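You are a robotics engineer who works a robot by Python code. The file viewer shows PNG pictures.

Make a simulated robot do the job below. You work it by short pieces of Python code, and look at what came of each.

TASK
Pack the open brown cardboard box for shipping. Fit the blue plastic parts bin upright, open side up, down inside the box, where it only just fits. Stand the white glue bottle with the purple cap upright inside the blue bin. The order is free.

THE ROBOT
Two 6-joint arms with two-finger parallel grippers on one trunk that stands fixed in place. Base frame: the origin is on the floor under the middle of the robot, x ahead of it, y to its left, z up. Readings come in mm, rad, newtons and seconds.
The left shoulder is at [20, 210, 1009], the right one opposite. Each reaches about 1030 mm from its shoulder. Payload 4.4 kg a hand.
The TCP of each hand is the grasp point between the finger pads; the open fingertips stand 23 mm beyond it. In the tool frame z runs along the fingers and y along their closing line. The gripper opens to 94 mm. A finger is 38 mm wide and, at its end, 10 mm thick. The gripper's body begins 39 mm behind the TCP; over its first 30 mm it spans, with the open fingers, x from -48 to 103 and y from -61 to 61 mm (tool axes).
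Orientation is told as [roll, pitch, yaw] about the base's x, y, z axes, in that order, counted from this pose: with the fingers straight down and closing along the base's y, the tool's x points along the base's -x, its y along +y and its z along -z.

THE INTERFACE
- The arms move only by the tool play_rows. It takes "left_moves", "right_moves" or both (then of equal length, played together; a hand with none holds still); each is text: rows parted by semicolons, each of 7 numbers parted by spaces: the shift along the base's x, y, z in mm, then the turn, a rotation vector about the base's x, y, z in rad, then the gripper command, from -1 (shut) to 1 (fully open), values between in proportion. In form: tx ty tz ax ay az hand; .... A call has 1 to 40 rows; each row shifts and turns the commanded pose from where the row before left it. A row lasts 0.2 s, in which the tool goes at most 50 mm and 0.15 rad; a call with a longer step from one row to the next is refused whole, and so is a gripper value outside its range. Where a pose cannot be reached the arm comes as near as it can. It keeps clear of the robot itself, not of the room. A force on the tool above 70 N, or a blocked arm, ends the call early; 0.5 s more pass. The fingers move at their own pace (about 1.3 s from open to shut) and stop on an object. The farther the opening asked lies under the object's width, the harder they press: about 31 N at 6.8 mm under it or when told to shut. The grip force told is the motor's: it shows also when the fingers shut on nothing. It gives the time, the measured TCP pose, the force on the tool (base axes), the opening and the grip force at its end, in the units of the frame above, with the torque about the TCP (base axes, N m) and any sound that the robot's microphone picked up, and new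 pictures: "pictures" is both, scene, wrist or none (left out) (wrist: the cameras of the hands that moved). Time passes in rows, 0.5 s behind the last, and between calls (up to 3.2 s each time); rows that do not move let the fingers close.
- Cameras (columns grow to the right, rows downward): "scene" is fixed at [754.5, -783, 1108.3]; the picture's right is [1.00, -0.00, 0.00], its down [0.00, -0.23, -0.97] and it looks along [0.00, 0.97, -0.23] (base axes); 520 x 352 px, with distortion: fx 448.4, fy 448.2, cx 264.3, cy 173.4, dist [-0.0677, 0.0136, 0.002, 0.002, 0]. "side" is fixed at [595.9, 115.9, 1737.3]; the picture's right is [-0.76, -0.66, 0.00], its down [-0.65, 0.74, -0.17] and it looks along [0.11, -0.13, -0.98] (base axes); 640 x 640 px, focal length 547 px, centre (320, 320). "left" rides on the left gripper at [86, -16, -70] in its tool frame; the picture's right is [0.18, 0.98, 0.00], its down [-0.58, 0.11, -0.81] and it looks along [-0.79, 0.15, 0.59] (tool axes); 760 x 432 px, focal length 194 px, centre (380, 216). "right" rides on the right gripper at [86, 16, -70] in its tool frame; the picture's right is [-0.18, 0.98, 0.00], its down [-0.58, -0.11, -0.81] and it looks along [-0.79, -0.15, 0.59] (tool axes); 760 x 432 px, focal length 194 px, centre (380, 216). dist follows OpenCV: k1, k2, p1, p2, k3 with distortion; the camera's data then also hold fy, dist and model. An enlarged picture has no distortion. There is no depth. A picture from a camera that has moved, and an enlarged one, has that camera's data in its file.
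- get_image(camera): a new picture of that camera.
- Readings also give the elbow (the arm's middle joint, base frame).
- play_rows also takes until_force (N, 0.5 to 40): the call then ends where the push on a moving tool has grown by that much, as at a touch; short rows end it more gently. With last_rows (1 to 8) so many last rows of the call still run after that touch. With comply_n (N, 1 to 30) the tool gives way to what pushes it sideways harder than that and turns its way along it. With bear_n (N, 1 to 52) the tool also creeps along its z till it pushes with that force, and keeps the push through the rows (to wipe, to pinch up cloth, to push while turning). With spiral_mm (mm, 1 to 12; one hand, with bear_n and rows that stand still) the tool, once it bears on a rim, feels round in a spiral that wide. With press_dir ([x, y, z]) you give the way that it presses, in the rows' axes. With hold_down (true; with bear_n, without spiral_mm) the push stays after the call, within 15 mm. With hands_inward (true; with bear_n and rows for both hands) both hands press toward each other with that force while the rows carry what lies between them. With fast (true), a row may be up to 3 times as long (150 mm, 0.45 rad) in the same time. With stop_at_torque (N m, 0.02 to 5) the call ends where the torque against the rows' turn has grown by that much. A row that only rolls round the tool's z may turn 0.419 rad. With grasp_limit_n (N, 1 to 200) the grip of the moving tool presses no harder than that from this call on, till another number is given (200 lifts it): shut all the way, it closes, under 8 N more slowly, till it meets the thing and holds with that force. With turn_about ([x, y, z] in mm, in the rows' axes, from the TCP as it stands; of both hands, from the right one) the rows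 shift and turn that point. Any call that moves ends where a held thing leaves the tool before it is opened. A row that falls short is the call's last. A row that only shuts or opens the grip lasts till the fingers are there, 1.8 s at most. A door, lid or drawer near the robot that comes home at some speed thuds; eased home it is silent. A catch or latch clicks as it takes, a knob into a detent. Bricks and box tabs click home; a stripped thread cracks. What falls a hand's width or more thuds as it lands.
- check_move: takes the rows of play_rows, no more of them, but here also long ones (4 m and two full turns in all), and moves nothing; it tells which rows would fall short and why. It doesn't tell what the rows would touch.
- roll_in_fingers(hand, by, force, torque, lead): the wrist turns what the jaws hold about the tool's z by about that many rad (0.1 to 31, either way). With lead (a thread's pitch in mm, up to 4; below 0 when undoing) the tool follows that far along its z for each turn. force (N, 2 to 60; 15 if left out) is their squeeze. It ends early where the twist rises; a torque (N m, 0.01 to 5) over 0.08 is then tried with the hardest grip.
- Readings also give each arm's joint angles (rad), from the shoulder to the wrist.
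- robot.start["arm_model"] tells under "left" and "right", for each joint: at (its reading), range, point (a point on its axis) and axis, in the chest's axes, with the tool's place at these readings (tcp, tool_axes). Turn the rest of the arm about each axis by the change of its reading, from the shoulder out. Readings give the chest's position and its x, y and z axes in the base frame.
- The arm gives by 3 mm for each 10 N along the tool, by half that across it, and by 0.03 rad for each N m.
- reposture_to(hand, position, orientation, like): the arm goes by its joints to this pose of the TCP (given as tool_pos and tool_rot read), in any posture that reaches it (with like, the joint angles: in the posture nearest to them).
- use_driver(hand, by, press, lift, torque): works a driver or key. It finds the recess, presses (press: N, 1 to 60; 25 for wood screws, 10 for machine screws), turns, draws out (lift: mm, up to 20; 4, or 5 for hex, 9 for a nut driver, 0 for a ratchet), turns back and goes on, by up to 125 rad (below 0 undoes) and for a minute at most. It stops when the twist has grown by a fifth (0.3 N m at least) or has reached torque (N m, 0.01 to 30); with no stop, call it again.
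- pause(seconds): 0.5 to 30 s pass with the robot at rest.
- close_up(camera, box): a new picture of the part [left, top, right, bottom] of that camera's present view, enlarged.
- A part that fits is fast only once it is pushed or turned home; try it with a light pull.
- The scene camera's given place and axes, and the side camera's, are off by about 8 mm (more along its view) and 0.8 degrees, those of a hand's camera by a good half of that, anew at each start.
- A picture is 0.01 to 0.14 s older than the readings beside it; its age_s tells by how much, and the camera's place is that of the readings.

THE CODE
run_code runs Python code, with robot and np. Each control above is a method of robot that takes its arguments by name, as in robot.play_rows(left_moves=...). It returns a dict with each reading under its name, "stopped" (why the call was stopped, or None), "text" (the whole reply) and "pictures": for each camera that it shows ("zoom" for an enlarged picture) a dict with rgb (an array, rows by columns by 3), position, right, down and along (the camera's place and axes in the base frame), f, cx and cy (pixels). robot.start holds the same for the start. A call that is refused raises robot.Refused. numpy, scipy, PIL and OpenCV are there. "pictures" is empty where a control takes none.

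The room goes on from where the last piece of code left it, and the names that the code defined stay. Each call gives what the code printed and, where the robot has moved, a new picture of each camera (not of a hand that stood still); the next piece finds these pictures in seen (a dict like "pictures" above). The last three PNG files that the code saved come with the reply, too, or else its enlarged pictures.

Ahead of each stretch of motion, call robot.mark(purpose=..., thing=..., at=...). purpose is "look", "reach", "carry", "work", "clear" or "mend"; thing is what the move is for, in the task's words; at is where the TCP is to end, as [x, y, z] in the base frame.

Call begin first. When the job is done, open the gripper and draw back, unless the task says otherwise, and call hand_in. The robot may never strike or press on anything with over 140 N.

Request:
begin()

```text
The code runs in /workdir/runs/start0.
t: 0.0
left_tool_pos: [640.2, 302.9, 994.7]
left_tool_rot: [0.0, 0.001, 0.001]
left_wrist_force: [-1.0, 0.1, -0.7]
left_ft_torque: [-0.01, 0.0, 0.01]
left_opening: 93.8
left_gripper_force: 0.0
left_joint angles: [-0.051, 0.572, 0.0, 1.698, -0.438, 0.935, 0.325]
left_elbow: [308.8, 322.8, 1360.5]
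right_tool_pos: [558.6, -192.1, 1018.9]
right_tool_rot: [0.0, 0.0, 0.0]
right_wrist_force: [0.1, 0.5, 0.3]
right_ft_torque: [0.01, -0.01, -0.03]
right_opening: 93.9
right_gripper_force: 0.0
right_joint angles: [-0.265, 0.459, 0.0, 1.963, -0.449, 0.867, 0.583]
right_elbow: [253.9, -285.7, 1406.0]
chest position: [-0.4, 0.7, 1008.8]
chest axes: [[1.0, 0.0, 0.0], [0.0, 1.0, 0.0], [0.0, 0.0, 1.0]]
at 0 s; pictures: scene, right, left, side
```

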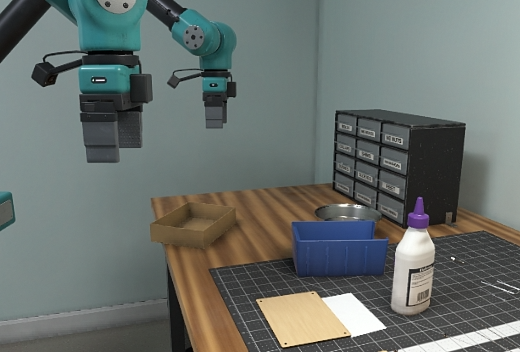

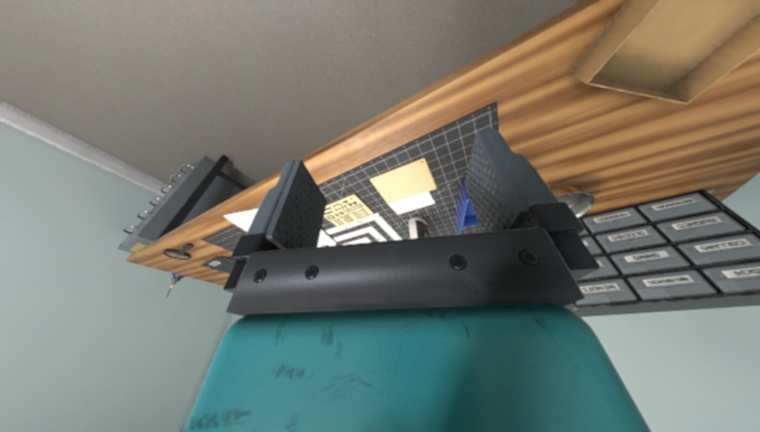

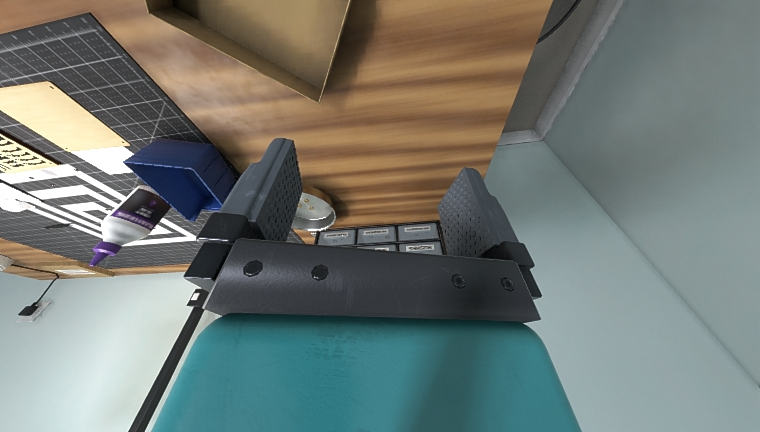

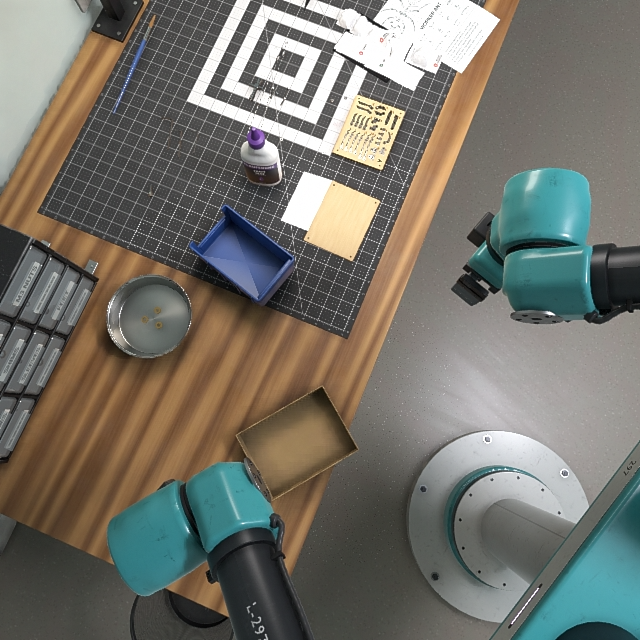

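```python
from PIL import Image
import json
print(robot.start.keys())
for k,v in robot.start['pictures'].items():
    print(k,{a:(b if a!='rgb' else b.shape) for a,b in v.items()})
print(robot.start['arm_model'])
Z={}
def zoom(cam,box,name):
    r=robot.close_up(camera=cam,box=box)
    p=r['pictures']['zoom']
    Z[name]=p
    Image.fromarray(p['rgb']).save(name+'.png')
    print(name,{a:(b if a!='rgb' else b.shape) for a,b in p.items()})
    return p
zoom('side',[220,370,380,530],'s_box');
zoom('side',[170,185,310,325],'s_bin');
zoom('side',[220,110,310,200],'s_bot');
```

```text
dict_keys(['stopped', 'text', 't', 'left_tool_pos', 'left_tool_rot', 'left_wrist_force', 'left_ft_torque', 'left_opening', 'left_gripper_force', 'left_joint angles', 'left_elbow', 'right_tool_pos', 'right_tool_rot', 'right_wrist_force', 'right_ft_torque', 'right_opening', 'right_gripper_force', 'right_joint angles', 'right_elbow', 'chest position', 'chest axes', 'pictures', 'arm_model'])
scene {'position': array([ 754.5, -783. , 1108.3]), 'right': array([ 1.e+00, -2.e-04,  0.e+00]), 'down': array([ 0.    , -0.2258, -0.9742]), 'along': array([ 2.000e-04,  9.742e-01, -2.258e-01]), 'f': 448.4, 'cx': 264.3, 'cy': 173.4, 'fy': 448.2, 'dist': array([-0.0677,  0.0136,  0.002 ,  0.002 ,  0.    ]), 'model': 'radial', 'age_s': 0.068, 'rgb': (352, 520, 3)}
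right {'position': array([ 472.8, -175.5, 1089.1]), 'right': array([ 1.841e-01,  9.829e-01, -7.000e-04]), 'down': array([ 0.5818, -0.1084,  0.8061]), 'along': array([ 0.7922, -0.1488, -0.5918]), 'f': 193.7, 'cx': 380.0, 'cy': 216.0, 'age_s': 0.033, 'rgb': (432, 760, 3)}
left {'position': array([ 551. ,  287.2, 1063.8]), 'right': array([-0.1821,  0.9833, -0.0012]), 'down': array([0.5823, 0.1089, 0.8057]), 'along': array([ 0.7923,  0.1461, -0.5923]), 'f': 193.7, 'cx': 380.0, 'cy': 216.0, 'age_s': 0.047, 'rgb': (432, 760, 3)}
side {'position': array([ 595.9,  115.9, 1737.3]), 'right': array([-0.7552, -0.6554,  0.    ]), 'down': array([-0.6455,  0.7437, -0.1739]), 'along': array([ 0.114 , -0.1313, -0.9848]), 'f': 547.1, 'cx': 320.0, 'cy': 320.0, 'age_s': 0.11, 'rgb': (640, 640, 3)}
{'left': {'at': [-0.05009, 0.57334, 0.0, 1.69873, -0.43825, 0.93515, 0.32393], 'range': [[-2.25147, 2.25147], [-1.46608, 2.05949], [0.0, 0.0], [0.03491, 2.56563], [-2.86234, 2.86234], [-2.00713, 2.00713], [-3.00197, 3.00197]], 'point': [[20.0, 148.4, -167.7], [20.0, 209.6, 0.0], [96.0, 246.5, 112.0], [307.7, 323.2, 353.1], [424.6, 302.2, 312.7], [639.3, 304.4, 163.3], [639.3, 304.3, 93.3]], 'axis': [[0.0, 0.3429, 0.9394], [0.05, 0.9382, -0.3425], [0.0, 0.0, 0.0], [0.05, 0.9382, -0.3425], [-0.7631, 0.2571, 0.593], [0.3187, 0.9478, -0.0009], [-0.0006, 0.0011, 1.0]], 'slides': [False, False, False, False, False, False, False], 'tcp': [639.4, 304.2, -13.8], 'tool_axes': [[-1.0, 0.0005, -0.0006], [0.0005, 1.0, -0.0011], [0.0006, -0.0011, -1.0]]}, 'right': {'at': [-0.26494, 0.45832, 0.0, 1.96297, -0.44872, 0.86743, 0.58294], 'range': [[-2.25147, 2.25147], [-1.46608, 2.05949], [0.0, 0.0], [0.03491, 2.56563], [-2.86234, 2.86234], [-2.00713, 2.00713], [-3.00197, 3.00197]], 'point': [[20.0, -148.4, -167.7],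 [20.0, -209.6, 0.0], [79.9, -237.5, 123.7], [255.1, -287.3, 398.8], [360.4, -239.2, 350.3], [559.6, -192.4, 187.4], [559.6, -192.4, 117.4]], 'axis': [[0.0, 0.3429, -0.9394], [-0.2618, 0.9066, 0.3309], [0.0, 0.0, 0.0], [-0.2618, 0.9066, 0.3309], [0.6366, 0.4199, -0.6468], [-0.5506, 0.8348, 0.0], [0.0, 0.0001, -1.0]], 'slides': [False, False, False, False, False, False, False], 'tcp': [559.6, -192.4, 10.4], 'tool_axes': [[-1.0, -0.0001, 0.0], [-0.0001, 1.0, 0.0001], [0.0, 0.0001, -1.0]]}}
s_box {'position': array([ 595.9,  115.9, 1737.3]), 'right': array([-0.7552, -0.6554,  0.    ]), 'down': array([-0.6455,  0.7437, -0.1739]), 'along': array([ 0.114 , -0.1313, -0.9848]), 'f': 2188.4, 'cx': 400.0, 'cy': -200.0, 'age_s': 0.11, 'rgb': (640, 640, 3)}
s_bin {'position': array([ 595.9,  115.9, 1737.3]), 'right': array([-0.7552, -0.6554,  0.    ]), 'down': array([-0.6455,  0.7437, -0.1739]), 'along': array([ 0.114 , -0.1313, -0.9848]), 'f': 2501.1, 'cx': 685.7, 'cy': 617.1, 'age_s': 0.11, 'rgb': (640, 640, 3)}
s_bot {'position': array([ 595.9,  115.9, 1737.3]), 'right': array([-0.7552, -0.6554,  0.    ]), 'down': array([-0.6455,  0.7437, -0.1739]), 'along': array([ 0.114 , -0.1313, -0.9848]), 'f': 3890.6, 'cx': 711.1, 'cy': 1493.3, 'age_s': 0.11, 'rgb': (640, 640, 3)}
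at 0 s; pictures: s_box.png, s_bin.png, s_bot.png
```

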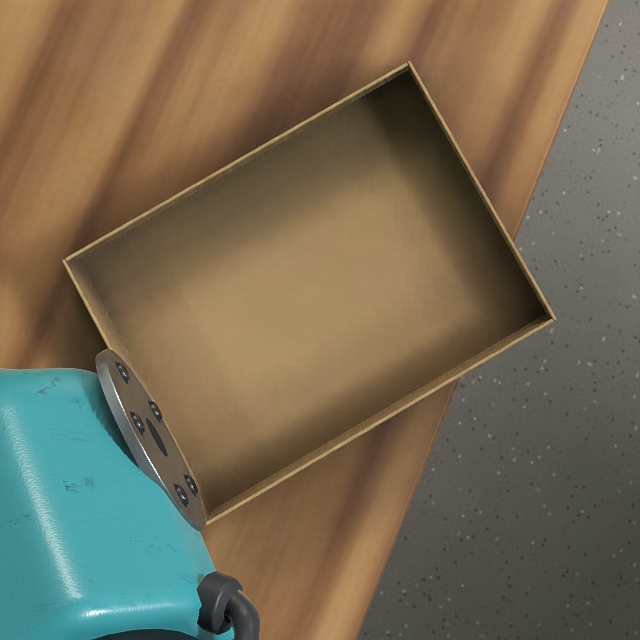

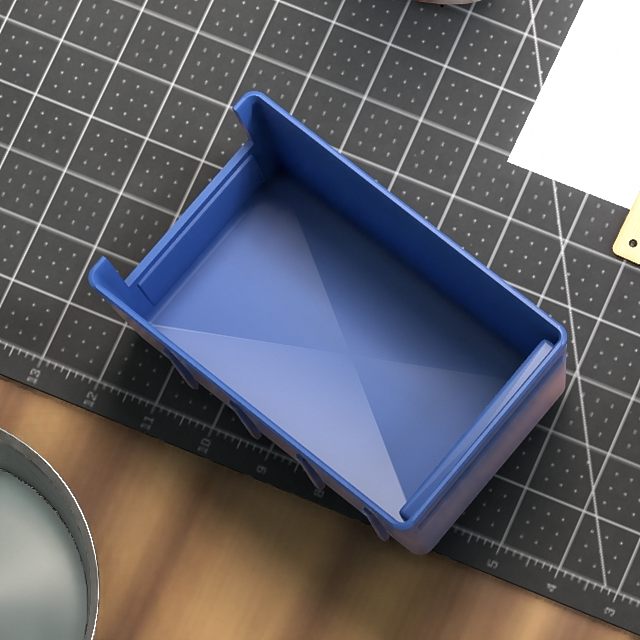

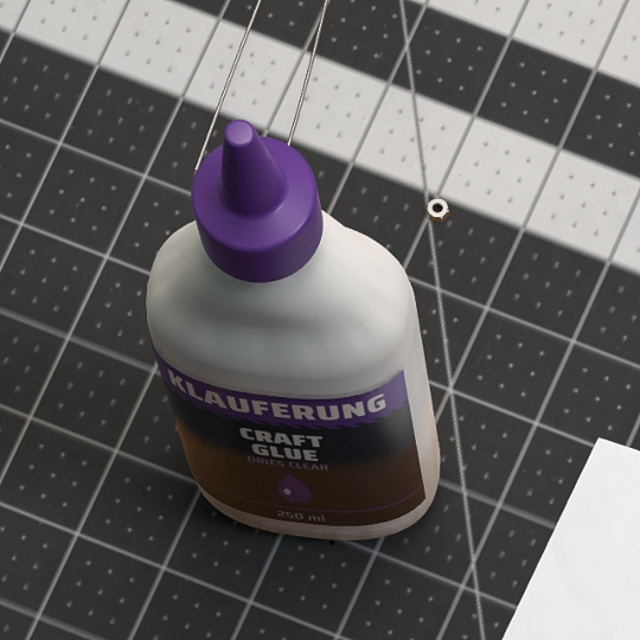

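```python
zoom('scene',[140,185,250,260],'c_box');
zoom('scene',[280,205,400,286],'c_bin');
zoom('scene',[330,190,520,320],'c_bot');
```

```text
c_box {'position': array([ 754.5, -783. , 1108.3]), 'right': array([ 1.e+00, -2.e-04,  0.e+00]), 'down': array([ 0.    , -0.2258, -0.9742]), 'along': array([ 2.000e-04,  9.742e-01, -2.258e-01]), 'f': 2092.3, 'cx': 585.9, 'cy': -54.3, 'age_s': 0.068, 'rgb': (353, 520, 3)}
c_bin {'position': array([ 754.5, -783. , 1108.3]), 'right': array([ 1.e+00, -2.e-04,  0.e+00]), 'down': array([ 0.    , -0.2258, -0.9742]), 'along': array([ 2.000e-04,  9.742e-01, -2.258e-01]), 'f': 1927.5, 'cx': -67.6, 'cy': -135.5, 'age_s': 0.068, 'rgb': (353, 520, 3)}
c_bot {'position': array([ 754.5, -783. , 1108.3]), 'right': array([ 1.e+00, -2.e-04,  0.e+00]), 'down': array([ 0.    , -0.2258, -0.9742]), 'along': array([ 2.000e-04,  9.742e-01, -2.258e-01]), 'f': 1188.1, 'cx': -173.8, 'cy': -44.2, 'age_s': 0.068, 'rgb': (353, 520, 3)}
at 0 s; pictures: c_box.png, c_bin.png, c_bot.png
```

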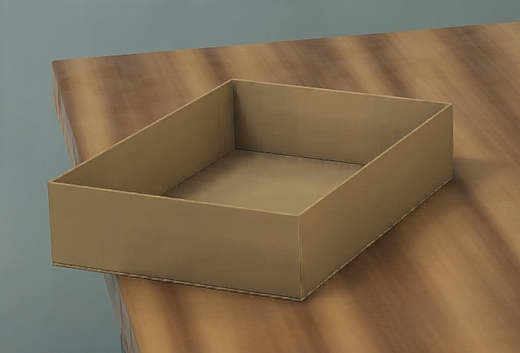

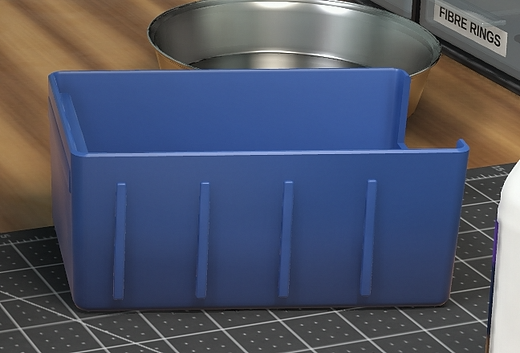

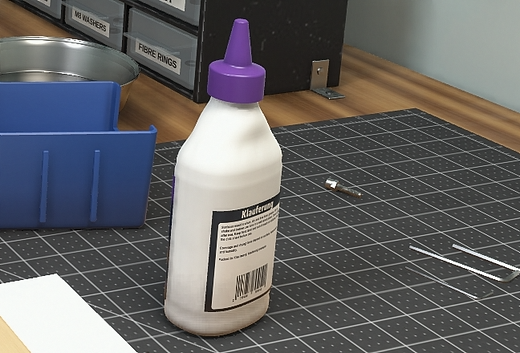

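```python
zoom('left',[130,0,370,136],'l_box');
zoom('left',[70,120,300,280],'l_bin');
zoom('right',[555,0,760,116],'r_box');
```

```text
l_box {'position': array([ 551. ,  287.2, 1063.8]), 'right': array([-0.1821,  0.9833, -0.0012]), 'down': array([0.5823, 0.1089, 0.8057]), 'along': array([ 0.7923,  0.1461, -0.5923]), 'f': 613.5, 'cx': 791.7, 'cy': 684.0, 'age_s': 0.047, 'rgb': (432, 760, 3)}
l_bin {'position': array([ 551. ,  287.2, 1063.8]), 'right': array([-0.1821,  0.9833, -0.0012]), 'down': array([0.5823, 0.1089, 0.8057]), 'along': array([ 0.7923,  0.1461, -0.5923]), 'f': 523.1, 'cx': 906.5, 'cy': 259.2, 'age_s': 0.047, 'rgb': (432, 760, 3)}
r_box {'position': array([ 472.8, -175.5, 1089.1]), 'right': array([ 1.841e-01,  9.829e-01, -7.000e-04]), 'down': array([ 0.5818, -0.1084,  0.8061]), 'along': array([ 0.7922, -0.1488, -0.5918]), 'f': 718.3, 'cx': -648.8, 'cy': 800.8, 'age_s': 0.033, 'rgb': (432, 760, 3)}
at 0 s; pictures: l_box.png, l_bin.png, r_box.png
```

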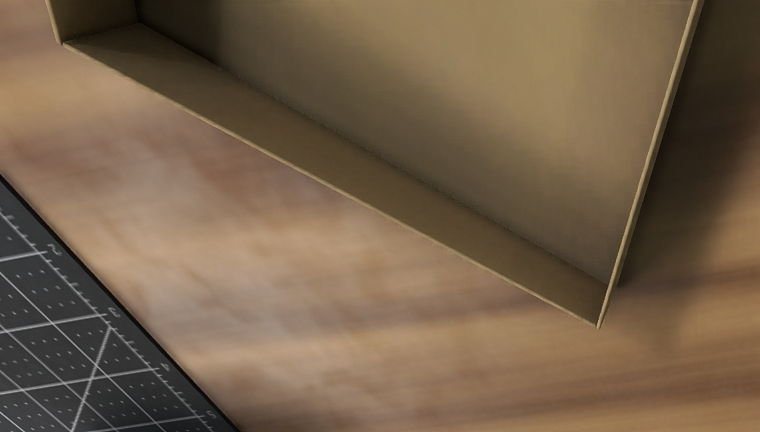

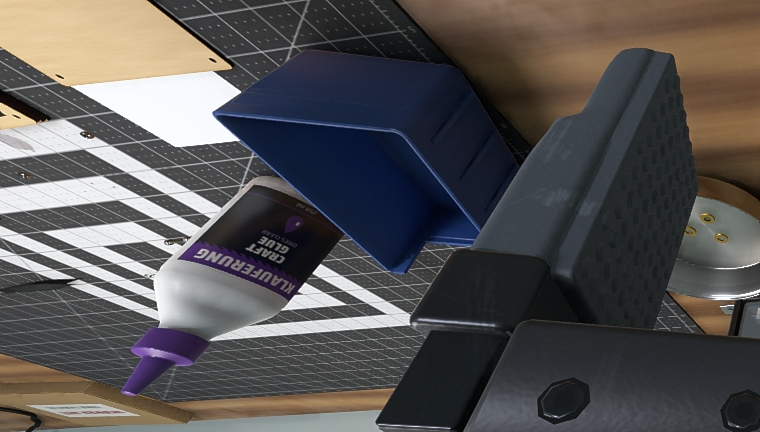

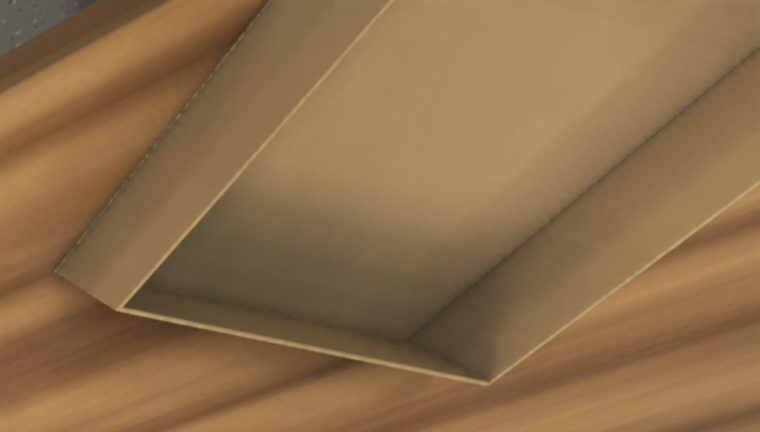

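```python
def ray(p,u,v):
    d=p['along']+p['right']*(u-p['cx'])/p['f']+p['down']*(v-p['cy'])/p['f']
    return np.array(p['position'],float),d/np.linalg.norm(d)
def tri(obs):
    A=np.zeros((3,3));b=np.zeros(3);R=[]
    for n,u,v in obs:
        o,d=ray(Z[n],u,v);M=np.eye(3)-np.outer(d,d);A+=M;b+=M@o;R.append((o,M))
    x=np.linalg.solve(A,b)
    return x.round(1),[round(float(np.linalg.norm(M@(x-o))),1) for o,M in R]
def onz(p,u,v,z):
    o,d=ray(p,u,v);return o+d*(z-o[2])/d[2]
print('A',tri([('s_box',410,61),('c_box',300,215),('l_box',61,44),('r_box',118,310)]))
print('A',tri([('l_box',61,44),('r_box',118,310)]))
print('D',tri([('s_box',63,261),('c_box',453,104),('l_box',599,328),('r_box',490,384)]))
print('D',tri([('l_box',599,328),('r_box',490,384)]))
print('B',tri([('s_box',556,319),('c_box',48,182)]))
print('tip',tri([('s_bot',238,132),('c_bot',241,20),('l_bin',128,393)]))
zoom('right',[310,90,520,250],'r_mat');
zoom('side',[270,160,400,350],'s_mat');
zoom('scene',[195,240,395,352],'c_mat');
```

```text
A (array([627.7,  73.7, 792.4]), [0.7, 3.9, 2.1, 3.6])
A (array([625.3,  74.5, 796. ]), [0.8, 0.8])
D (array([683.3, 232.1, 792.3]), [0.7, 4.3, 3.1, 3.9])
D (array([679.2, 230.4, 796.9]), [0.6, 0.6])
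B (array([510.8, 114.5, 790.6]), [0.7, 0.7])
tip (array([ 976.4, -161.1,  928.1]), [4.1, 3.7, 3.2])
r_mat {'position': array([ 472.8, -175.5, 1089.1]), 'right': array([ 1.841e-01,  9.829e-01, -7.000e-04]), 'down': array([ 0.5818, -0.1084,  0.8061]), 'along': array([ 0.7922, -0.1488, -0.5918]), 'f': 523.1, 'cx': 285.5, 'cy': 340.2, 'age_s': 0.033, 'rgb': (432, 760, 3)}
s_mat {'position': array([ 595.9,  115.9, 1737.3]), 'right': array([-0.7552, -0.6554,  0.    ]), 'down': array([-0.6455,  0.7437, -0.1739]), 'along': array([ 0.114 , -0.1313, -0.9848]), 'f': 1842.9, 'cx': 269.5, 'cy': 538.9, 'age_s': 0.11, 'rgb': (640, 640, 3)}
c_mat {'position': array([ 754.5, -783. , 1108.3]), 'right': array([ 1.e+00, -2.e-04,  0.e+00]), 'down': array([ 0.    , -0.2258, -0.9742]), 'along': array([ 2.000e-04,  9.742e-01, -2.258e-01]), 'f': 1151.8, 'cx': 180.2, 'cy': -129.1, 'age_s': 0.068, 'rgb': (353, 520, 3)}
at 0 s; pictures: r_mat.png, s_mat.png, c_mat.png
```

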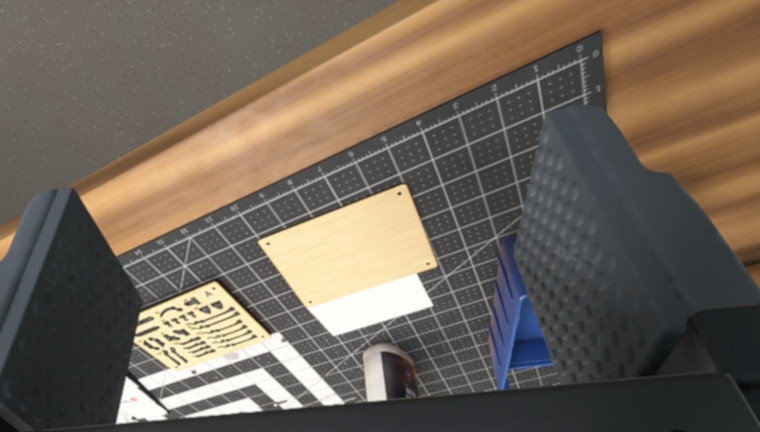

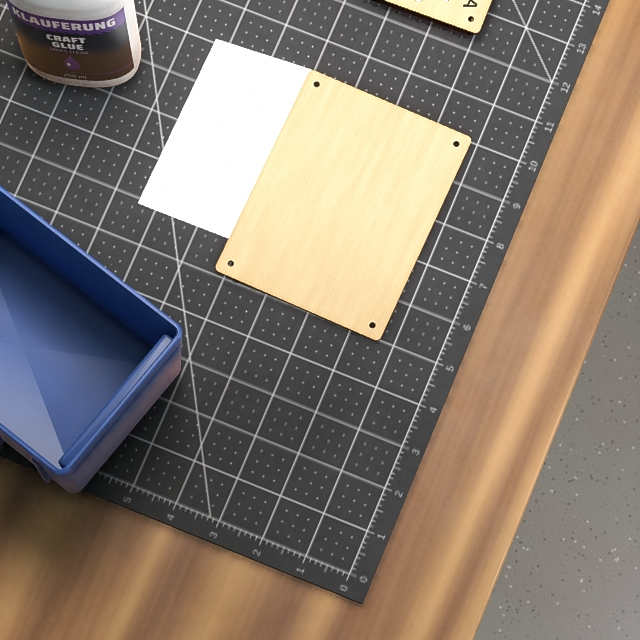

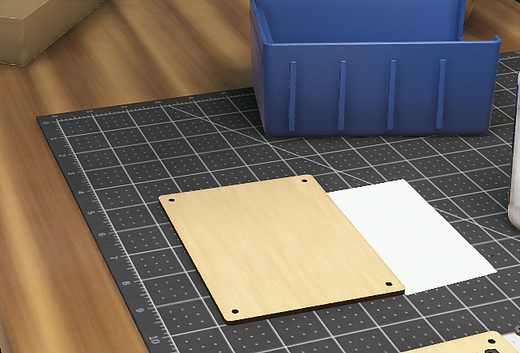

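```python
zoom('left',[0,0,200,180],'l_mat');
zoom('scene',[60,70,250,180],'c_fing');
zoom('side',[440,200,550,320],'s_rh');
```

```text
l_mat {'position': array([ 551. ,  287.2, 1063.8]), 'right': array([-0.1821,  0.9833, -0.0012]), 'down': array([0.5823, 0.1089, 0.8057]), 'along': array([ 0.7923,  0.1461, -0.5923]), 'f': 465.0, 'cx': 912.0, 'cy': 518.4, 'age_s': 0.047, 'rgb': (432, 760, 3)}
c_fing {'position': array([ 754.5, -783. , 1108.3]), 'right': array([ 1.e+00, -2.e-04,  0.e+00]), 'down': array([ 0.    , -0.2258, -0.9742]), 'along': array([ 2.000e-04,  9.742e-01, -2.258e-01]), 'f': 1199.3, 'cx': 558.3, 'cy': 309.3, 'age_s': 0.068, 'rgb': (353, 520, 3)}
s_rh {'position': array([ 595.9,  115.9, 1737.3]), 'right': array([-0.7552, -0.6554,  0.    ]), 'down': array([-0.6455,  0.7437, -0.1739]), 'along': array([ 0.114 , -0.1313, -0.9848]), 'f': 2917.9, 'cx': -613.3, 'cy': 640.0, 'age_s': 0.11, 'rgb': (640, 640, 3)}
at 0 s; pictures: l_mat.png, c_fing.png, s_rh.png
```

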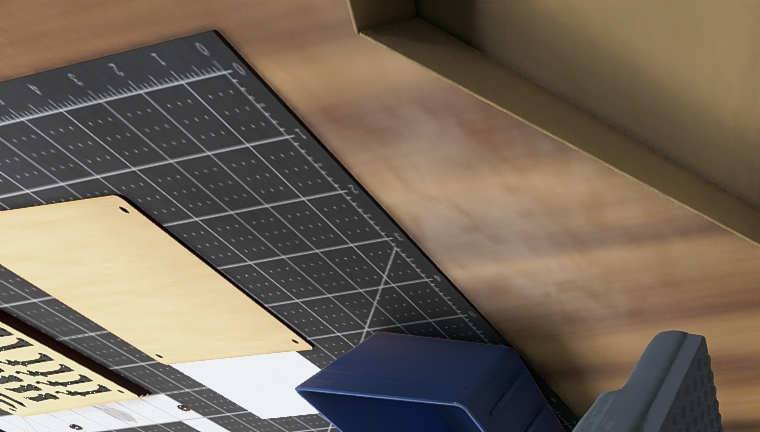

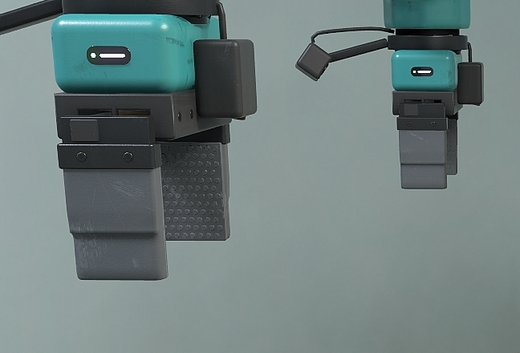

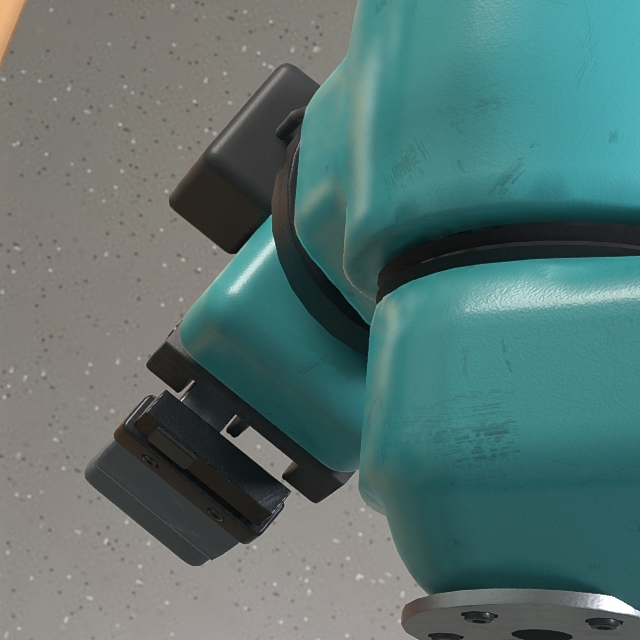

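```python
from scipy.optimize import least_squares
from scipy.spatial.transform import Rotation as Rot
R0=np.diag([-1.,1,-1])
def toolR(rpy): return Rot.from_euler('xyz',rpy).as_matrix()@R0
S=robot.start
META={}
for n in Z:
    cam={'s':'side','c':'scene','l':'left','r':'right'}[n[0]]
    META[n]=cam
CAMS=['side','scene','left','right']
def corr(p,c):
    # c: 6 params in camera frame (t mm, rotvec)
    R=np.stack([p['right'],p['down'],p['along']],1)
    U,_,Vt=np.linalg.svd(R);R=U@Vt
    return np.array(p['position'])+R@c[:3], R@Rot.from_rotvec(c[3:]).as_matrix()
def proj(n,X,C):
    p=Z[n];o,R=corr(p,C[META[n]])
    q=(np.atleast_2d(X)-o)@R
    return np.stack([p['cx']+p['f']*q[:,0]/q[:,2],p['cy']+p['f']*q[:,1]/q[:,2]],1)
OBS={
'h1':[('s_mat',373,325),('c_mat',171,200),('r_mat',399,194),('l_mat',123,210)],
'h2':[('s_mat',230.5,263.5),('c_mat',304,181),('r_mat',428,264),('l_mat',294,341)],
'h3':[('s_mat',317,84),('c_mat',388,284),('r_mat',311,302),('l_mat',160,356)],
'h4':[('s_mat',456,144),('c_mat',235,311),('r_mat',268,243)],
'mat':[('s_mat',363,603),('c_mat',36,116),('r_mat',601,31),('l_mat',216,30)],
'p1':[('s_mat',139,203),('c_mat',405,179),('r_mat',433,306)],
'p2':[('s_mat',215,40),('c_mat',497,272),('r_mat',333,335),('l_mat',262,418)],
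'A':[('s_box',410,61),('c_box',300,215),('l_box',61,44),('r_box',118,310)],
'D':[('s_box',63,261),('c_box',453,104),('l_box',599,328),('r_box',490,384)],
'B':[('s_box',556,319),('c_box',48,182)],
'tip':[('s_bot',238,132),('c_bot',241,20),('l_bin',128,393)],
}
KNOWN=[('c_fing',122,279,[558.6,-192.1-56,1018.9-23]),('c_fing',424,188.5,[640.2,302.9-56,994.7-23]),('s_rh',140,520,[558.6,-192.1+56,1018.9-23])]
def BA(OBS,KNOWN,extra=None,verbose=True):
    names=list(OBS)
    x0=np.concatenate([np.zeros(24)]+[tri(OBS[k])[0] for k in names])
    def unpack(x):
        return {c:x[6*i:6*i+6] for i,c in enumerate(CAMS)},{k:x[24+3*i:27+3*i] for i,k in enumerate(names)}
    def res(x):
        C,P=unpack(x);r=[]
        for c in CAMS:
            s=(np.array([5,5,8.]),0.009) if c in('side','scene') else (np.array([2.7,2.7,2.7]),0.005)
            r+=list(C[c][:3]/s[0])+list(C[c][3:]/s[1])
        for k in names:
            for n,u,v in OBS[k]:
                r+=list((proj(n,P[k],C)[0]-[u,v])/1.0)
        for n,u,v,X in KNOWN:
            r+=list((proj(n,np.array(X),C)[0]-[u,v])/(Z[n]['f']/500))
        for a,b in [('h1','h2'),('h1','h3'),('h1','h4'),('A','D'),('A','B'),('p1','p2'),('p1','mat')]:
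            r.append((P[a][2]-P[b][2])/0.4)
        if extra: r+=list(extra(C,P))
        return np.array(r)
    sol=least_squares(res,x0,x_scale=np.concatenate([np.tile([1,1,1,.002,.002,.002],4),np.ones(3*len(names))]),loss='soft_l1',f_scale=2)
    C,P=unpack(sol.x)
    cov=np.linalg.inv(sol.jac.T@sol.jac);sd=np.sqrt(np.diag(cov))
    if verbose:
        print('cost',sol.cost)
        for c in CAMS: print(c,C[c][:3].round(1),np.degrees(C[c][3:]).round(2))
        for i,k in enumerate(names):
            print(k,P[k].round(1),sd[24+3*i:27+3*i].round(1),[(n,(proj(n,P[k],C)[0]-[u,v]).round(1).tolist()) for n,u,v in OBS[k]])
        for n,u,v,X in KNOWN: print(n,(proj(n,np.array(X),C)[0]-[u,v]).round(1))
    return C,P
C,P=BA(OBS,KNOWN)
```

```text
cost 16.07495948104749
side [ 2.1 -0.7  1. ] [ 0.11 -0.28  0.02]
scene [-0.1  0.3  8.8] [-0.15 -0.04 -0.15]
left [2.1 3.4 3.3] [0.23 0.23 0.19]
right [-4.6  1.5  4.7] [-0.01 -0.15 -0.07]
h1 [ 749.2 -143.7  754.1] [1.5 1.7 1.7] [('s_mat', [-0.0, -0.2]), ('c_mat', [0.3, 0.1]), ('r_mat', [-0.4, -0.2]), ('l_mat', [0.5, -0.8])]
h2 [ 831.9 -119.1  754.1] [1.8 1.7 1.8] [('s_mat', [0.6, -0.3]), ('c_mat', [0.1, -0.6]), ('r_mat', [-0.2, -0.3]), ('l_mat', [0.6, -0.1])]
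h3 [ 865.1 -230.2  754. ] [2.  1.9 1.8] [('s_mat', [-0.8, 0.5]), ('c_mat', [0.6, -0.4]), ('r_mat', [-0.4, -0.1]), ('l_mat', [-0.8, -0.3])]
h4 [ 782.4 -254.7  754. ] [1.7 1.9 1.7] [('s_mat', [0.0, -0.2]), ('c_mat', [-0.5, -0.0]), ('r_mat', [0.3, 0.9])]
mat [652.8 -21.8 750.8] [1.2 1.6 1.8] [('s_mat', [-0.7, 0.9]), ('c_mat', [0.3, 0.6]), ('r_mat', [0.4, 0.1]), ('l_mat', [-1.2, 0.6])]
p1 [ 895.6 -112.2  751.1] [2.2 1.8 1.8] [('s_mat', [-1.2, -0.3]), ('c_mat', [-0.9, 0.8]), ('r_mat', [-0.5, -0.7])]
p2 [ 927.  -214.3  751.1] [2.3 2.  1.8] [('s_mat', [0.8, -0.4]), ('c_mat', [0.0, -0.1]), ('r_mat', [0.7, 0.0]), ('l_mat', [0.5, -0.1])]
A [631.3  72.6 788.2] [1.2 1.7 1.6] [('s_box', [-0.3, 0.3]), ('c_box', [-0.9, 0.2]), ('l_box', [0.3, -0.0]), ('r_box', [-0.4, 0.1])]
D [687.2 232.6 787.9] [1.5 2.2 1.7] [('s_box', [0.4, -0.4]), ('c_box', [-0.1, -0.4]), ('l_box', [0.0, 0.3]), ('r_box', [0.3, 0.0])]
B [513.5 113.8 788.2] [1.2 1.8 1.6] [('s_box', [0.5, 0.3]), ('c_box', [0.6, 0.0])]
tip [ 978.  -158.4  926.6] [2.4 1.8 1.4] [('s_bot', [0.2, 0.1]), ('c_bot', [0.3, -0.1]), ('l_bin', [0.2, 0.3])]
c_fing [0.2 0.1]
c_fing [1.5 0.5]
s_rh [-1.9 -4.4]
at 0 s; pictures: none, as the robot has not moved
```

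```python
zoom('side',[180,195,250,265],'s_bin1');
zoom('side',[240,245,310,315],'s_bin2');
zoom('left',[115,130,250,225],'l_bin1');
for n in Z: META[n]={'s':'side','c':'scene','l':'left','r':'right'}[n[0]]
```

```text
s_bin1 {'position': array([ 595.9,  115.9, 1737.3]), 'right': array([-0.7552, -0.6554,  0.    ]), 'down': array([-0.6455,  0.7437, -0.1739]), 'along': array([ 0.114 , -0.1313, -0.9848]), 'f': 5002.2, 'cx': 1280.0, 'cy': 1142.9, 'age_s': 0.11, 'rgb': (640, 640, 3)}
s_bin2 {'position': array([ 595.9,  115.9, 1737.3]), 'right': array([-0.7552, -0.6554,  0.    ]), 'down': array([-0.6455,  0.7437, -0.1739]), 'along': array([ 0.114 , -0.1313, -0.9848]), 'f': 5002.2, 'cx': 731.4, 'cy': 685.7, 'age_s': 0.11, 'rgb': (640, 640, 3)}
l_bin1 {'position': array([ 551. ,  287.2, 1063.8]), 'right': array([-0.1821,  0.9833, -0.0012]), 'down': array([0.5823, 0.1089, 0.8057]), 'along': array([ 0.7923,  0.1461, -0.5923]), 'f': 881.0, 'cx': 1278.1, 'cy': 391.1, 'age_s': 0.047, 'rgb': (432, 760, 3)}
at 0 s; pictures: s_bin1.png, s_bin2.png, l_bin1.png
```

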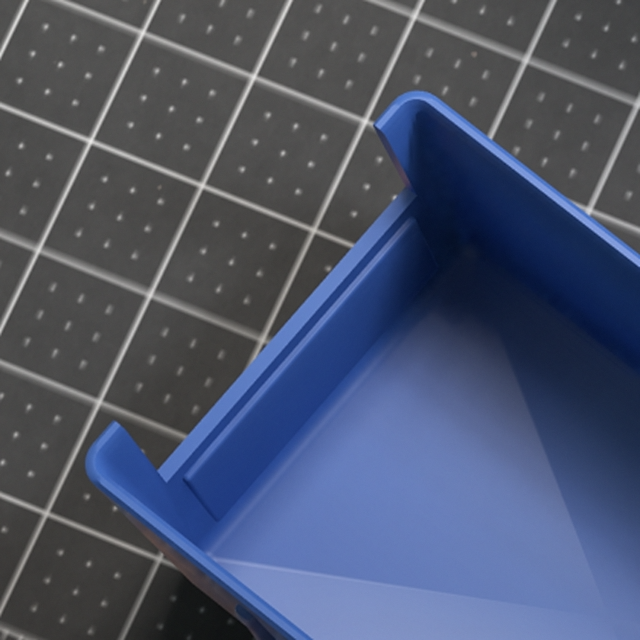

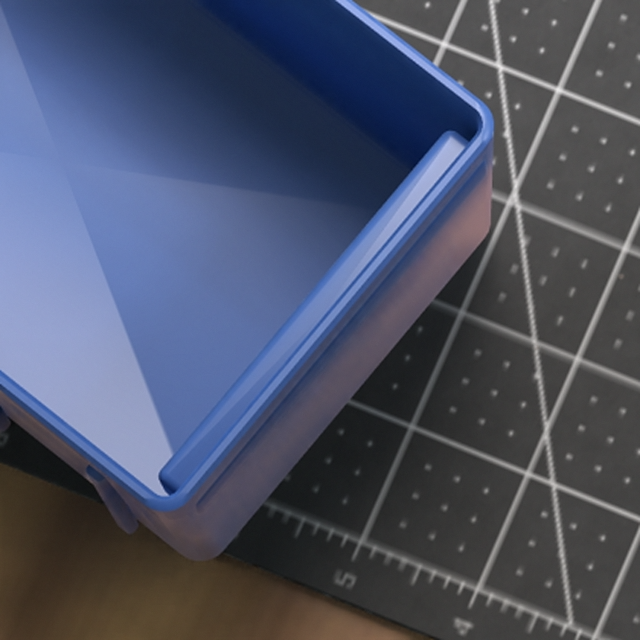

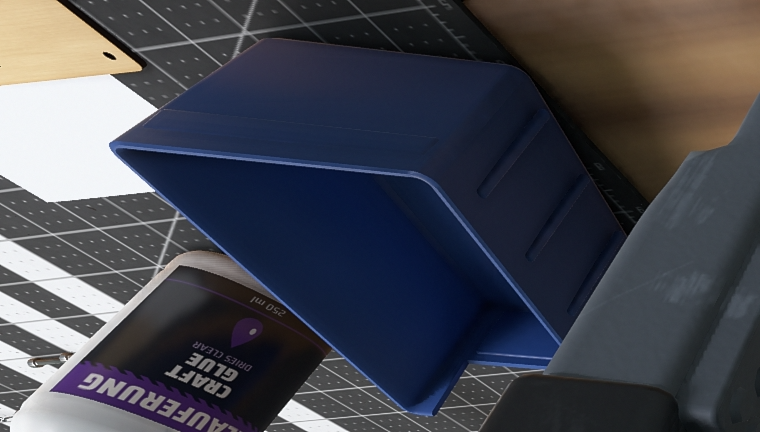

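```python
def zoom(cam,box,name,up=1):
    r=robot.close_up(camera=cam,box=box)
    p=dict(r['pictures']['zoom'])
    im=Image.fromarray(p['rgb'])
    if up!=1:
        im=im.resize((im.width*up,im.height*up),Image.BICUBIC)
        p['rgb']=np.array(im);p['f']*=up;p['cx']*=up;p['cy']*=up
    Z[name]=p;META[name]=cam
    im.save(name+'.png')
    return p
zoom('scene',[270,215,365,280],'c_bin1',2);
zoom('scene',[315,215,410,280],'c_bin2',2);
zoom('scene',[145,195,240,255],'c_box1',2);
```

```text
at 0 s; pictures: c_bin1.png, c_bin2.png, c_box1.png
```

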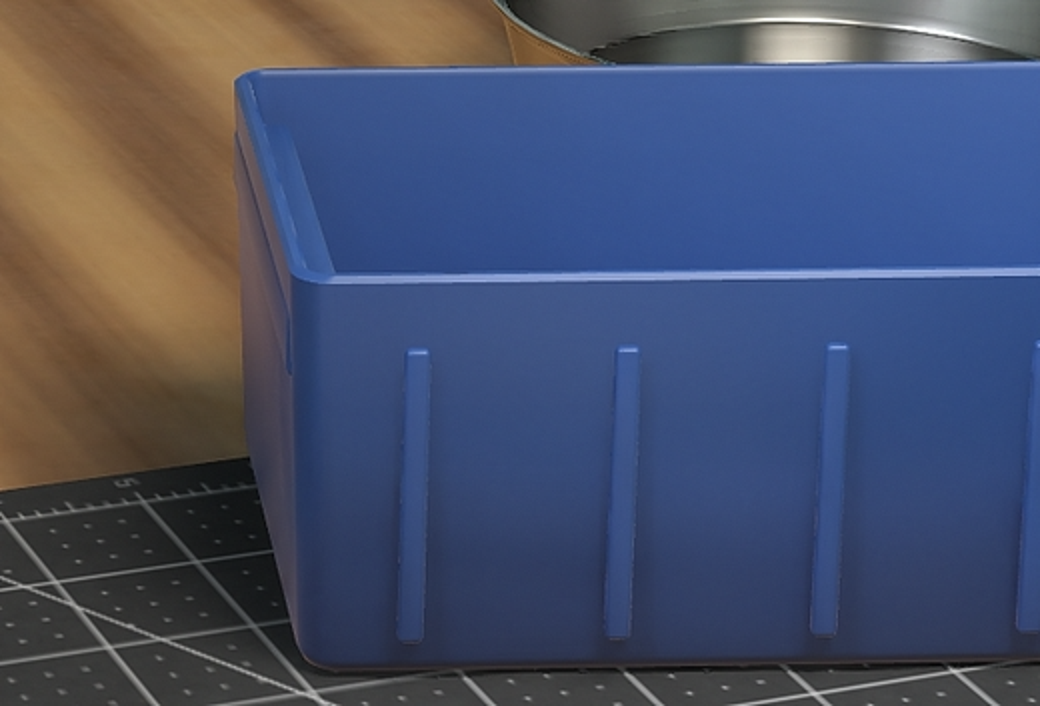

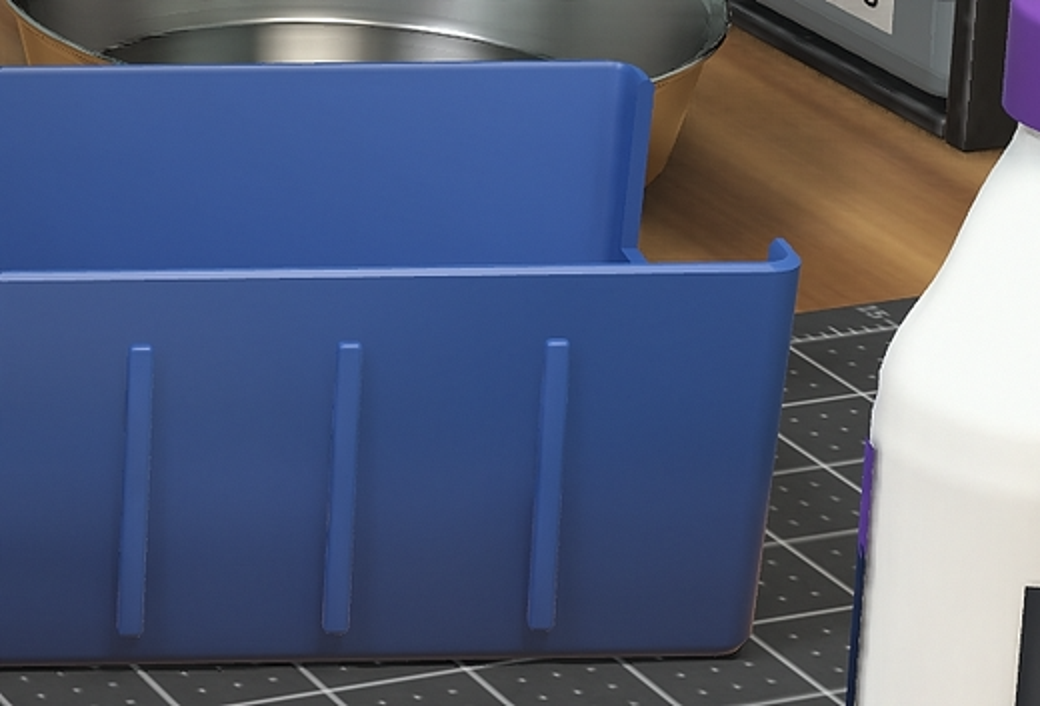

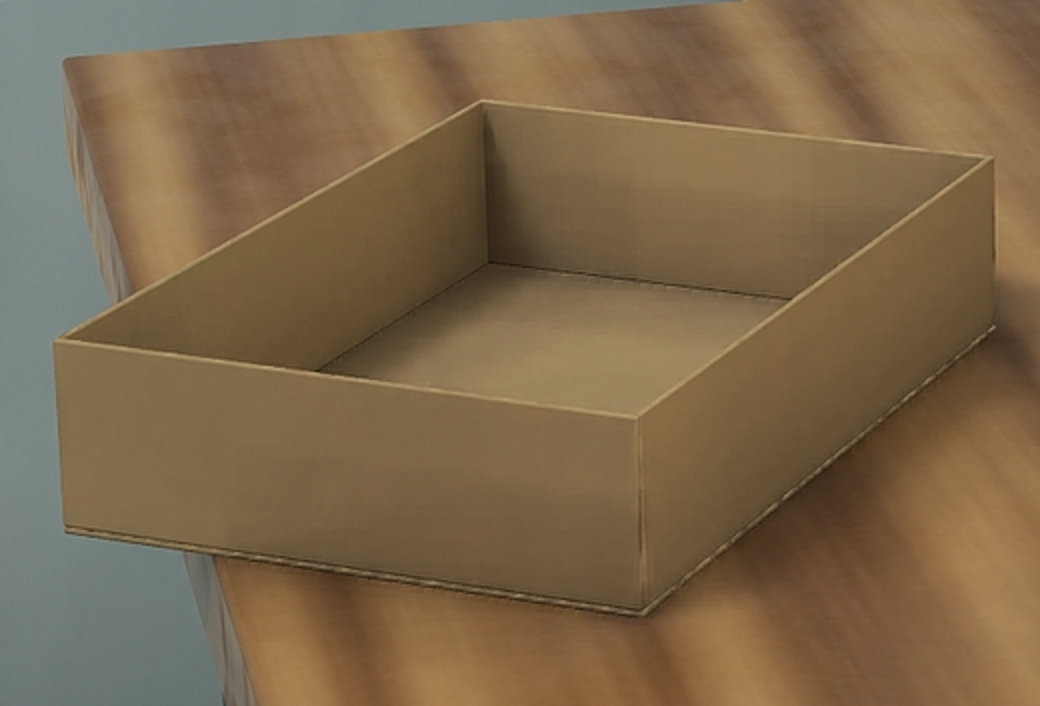

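```python
from PIL import ImageDraw
def cray(n,u,v,C_=None):
    C_=C_ or C
    p=Z[n];o,R=corr(p,C_[META[n]])
    d=R@np.array([(u-p['cx'])/p['f'],(v-p['cy'])/p['f'],1]);return o,d/np.linalg.norm(d)
def cz(n,u,v,z):
    o,d=cray(n,u,v);return o+d*(z-o[2])/d[2]
def ctri(obs):
    A=np.zeros((3,3));b=np.zeros(3);R=[]
    for n,u,v in obs:
        o,d=cray(n,u,v);M=np.eye(3)-np.outer(d,d);A+=M;b+=M@o;R.append((o,M))
    x=np.linalg.solve(A,b)
    return x.round(1),[round(float(np.linalg.norm(M@(x-o))),1) for o,M in R]
def Rz(a): return Rot.from_euler('z',a).as_matrix()
def linedist(n,u,v,X1,X2,C_):
    a,b=proj(n,np.array([X1,X2]),C_);t=(b-a)/np.linalg.norm(b-a)
    return t[0]*(v-a[1])-t[1]*(u-a[0])
# bin edges: (name,u,v,(sx,sy,sz),(sx,sy,sz))
TS=((-1,-1,1),(1,-1,1));TN=((-1,1,1),(1,1,1));TB=((-1,-1,1),(-1,1,1));TF=((1,-1,1),(1,1,1))
BS=((-1,-1,0),(1,-1,0));BN=((-1,1,0),(1,1,0));BB=((-1,-1,0),(-1,1,0))
BE=[('s_bin1',440,101,*TS),('s_bin1',639,252,*TS),('s_bin2',353,0,*TS),('s_bin2',478,96,*TS),
('s_bin1',95,482,*TN),('s_bin1',287,639,*TN),('s_bin2',0,393,*TN),('s_bin2',140,502,*TN),
('s_bin2',488,143,*TB),('s_bin2',186,499,*TB),
('s_bin1',376,122,*TF),('s_bin1',113,422,*TF),('s_bin1',92,448,*TF),
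('s_bin2',483,243,*BB),('s_bin2',228,545,*BB),
('c_bin1',340,283,*TS),('c_bin1',1030,276,*TS),('c_bin1',270,68,*TN),('c_bin1',1030,61,*TN),('c_bin1',236,90,*TB),('c_bin1',290,270,*TB),
('l_bin1',125,143,*TB),('l_bin1',405,171,*TB),('l_bin1',445,193,*TN),('l_bin1',558,339,*TN),
]
def bpt(q,s): return np.array([q[0],q[1],751])+Rz(q[2])@np.array([s[0]*q[3]/2,s[1]*q[4]/2,s[2]*q[5]])
def bres(q): return [linedist(n,u,v,bpt(q,a),bpt(q,b),C) for n,u,v,a,b in BE]
sol=least_squares(bres,[890,0,0,160,105,70]);qb=sol.x;print(qb.round(3),np.round(sol.fun,1))
def overlay(n,segs,out,col=(255,0,0),C_=None):
    im=Image.fromarray(Z[n]['rgb']);d=ImageDraw.Draw(im)
    for a,b in segs:
        q=proj(n,np.array([a,b]),C_ or C);d.line([tuple(q[0]),tuple(q[1])],fill=col,width=1)
    im.save(out+'.png')
def cub(f):
    cs=[(-1,-1),(1,-1),(1,1),(-1,1)];s=[]
    for i in range(4):
        a=cs[i];b=cs[(i+1)%4]
        s+=[(f((*a,0)),f((*b,0))),(f((*a,1)),f((*b,1))),(f((*a,0)),f((*a,1)))]
    return s
segs=cub(lambda s:bpt(qb,s))
overlay('s_bin',segs,'o1');overlay('c_bin2',segs,'o2');overlay('l_bin1',segs,'o3')
print('C',cz('c_box1',481,99,788.1),'A',cz('c_box1',640,419,788.1),'B',cz('c_box1',53,341,788.1),'D',cz('c_box1',994,157,788.1))
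o,d=cray('c_box1',644,616);print('A bottom',o+d*(P['A'][1]-o[1])/d[1])
o,d=cray('c_box1',66,533);print('B bottom',o+d*(P['B'][1]-o[1])/d[1])
```

```text
[ 8.87799e+02 -7.88800e+00  3.80000e-02  1.59096e+02  1.00427e+02
  6.95230e+01] [-2.5  0.6  0.2  1.3  2.2 -0.6 -2.3 -0.1 -5.  -2.9  0.8  0.3 -1.1 10.8
 12.5 -0.1  1.  -2.5 -1.9 -7.3 -5.4  0.6 -0.1  2.4  3.6]
C [568.92147418 274.64207241 788.1       ] A [631.90789411  71.72276903 788.1       ] B [513.13800685 113.27278583 788.1       ] D [687.09709712 232.4167477  788.1       ]
A bottom [631.40404151  72.64372516 748.82762347]
B bottom [513.29862678 113.82827111 748.43368425]
at 0 s; pictures: o1.png, o2.png, o3.png
```

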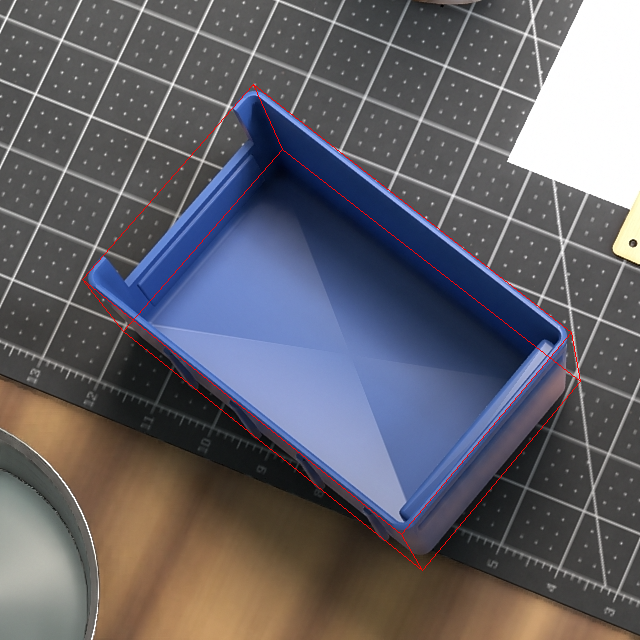

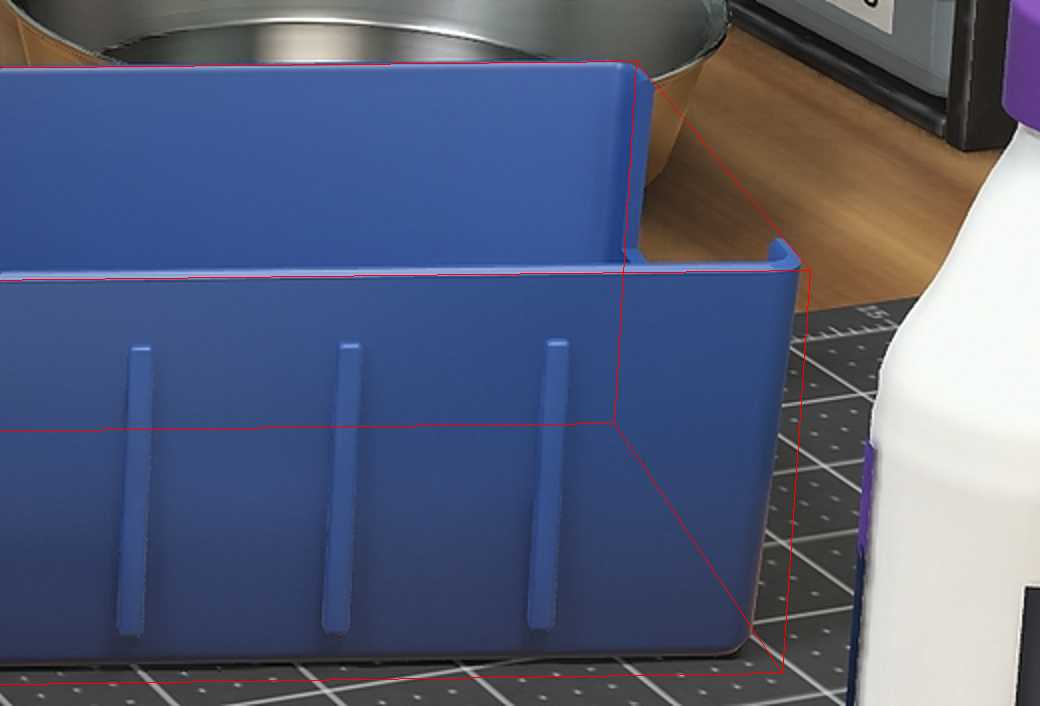

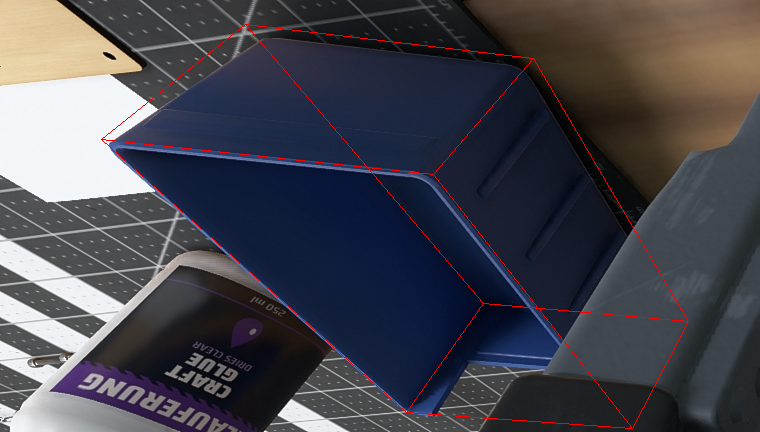

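```python
BE2=BE+[('c_bin1',350,668,*BS),('c_bin1',1030,659,*BS),('l_bin1',290,39,*BB),('l_bin1',500,63,*BB),('l_bin1',540,88,*BN),('l_bin1',620,226,*BN)]
def bpt(q,s):
    t=q[6]*(1-s[2])
    return np.array([q[0],q[1],751])+Rz(q[2])@np.array([s[0]*(q[3]/2-t),s[1]*(q[4]/2-t),s[2]*q[5]])
sol=least_squares(lambda q:[linedist(n,u,v,bpt(q,a),bpt(q,b),C) for n,u,v,a,b in BE2],[890,0,0,160,105,70,2]);qb=sol.x
np.set_printoptions(suppress=True,precision=2,linewidth=150)
print(qb,np.degrees(qb[2]),np.round(sol.fun,1))
def tobin(X): return Rz(-qb[2])@(X-np.array([qb[0],qb[1],751]))
def onplane(n,u,v,p0,nn):
    o,d=cray(n,u,v);return o+d*((p0-o)@nn)/(d@nn)
nn=Rz(qb[2])@[0,1,0];p0=np.array([qb[0],qb[1],751])-nn*51.5
for u,v in [(417,352),(628,350),(839,347),(410,642),(618,638)]: print('rib',tobin(onplane('c_bin1',u,v,p0,nn)))
print('rib',tobin(onplane('c_bin2',557,342,p0,nn)))
print('ribN top',tobin(cz('s_bin2',91,479,751+58)),'bottom',tobin(cz('s_bin2',126,531,751+6)))
print('rib tri',tobin(ctri([('s_bin2',91,479),('l_bin1',486,196)])[0]))
print('inner rim',tobin(cz('s_bin2',328,0,820.5)),tobin(cz('s_bin2',353,0,820.5)))
print('floor corner',tobin(cz('s_bin1',214,557,754)),tobin(cz('s_bin1',470,262,754)),tobin(cz('s_bin',350,354,754)))
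print('table edge',cz('s_box',607,0,748.7),cz('s_box',357,639,748.7))
zoom('scene',[375,192,455,246],'c_bot1',2)
zoom('side',[300,380,370,460],'s_box1')
zoom('side',[225,425,305,505],'s_box2');
```

```text
[887.09  -7.77   0.04 160.24 100.1   69.83   4.67] 2.182918318346499 [-1.3  1.9  1.5  2.6  2.  -0.8 -2.5 -0.3  1.2  3.4  0.8  0.3 -1.1 -5.6 -4.1  2.5  3.6 -0.9 -0.3 -0.8  1.8  2.6  1.9  1.6  2.9 -7.3 -6.3  2.1  1.5
 -0.9  1.9]
rib [-60.18 -51.5   58.25]
rib [-26.71 -51.5   58.15]
rib [  6.85 -51.5   58.23]
rib [-60.06 -51.5    8.67]
rib [-26.6  -51.5    8.84]
rib [ 39.86 -51.5   58.43]
ribN top [-60.23  51.44  58.  ] bottom [-59.82  50.65   6.  ]
rib tri [-60.17  51.7   59.  ]
inner rim [-38.1  -47.42  69.5 ] [-41.82 -50.4   69.5 ]
floor corner [72.  40.4  3. ] [ 72.16 -40.34   3.  ] [ 1.02 -0.34  3.  ]
table edge [583.64  -8.16 748.7 ] [488.31 272.04 748.7 ]
at 0 s; pictures: c_bot1.png, s_box1.png, s_box2.png
```

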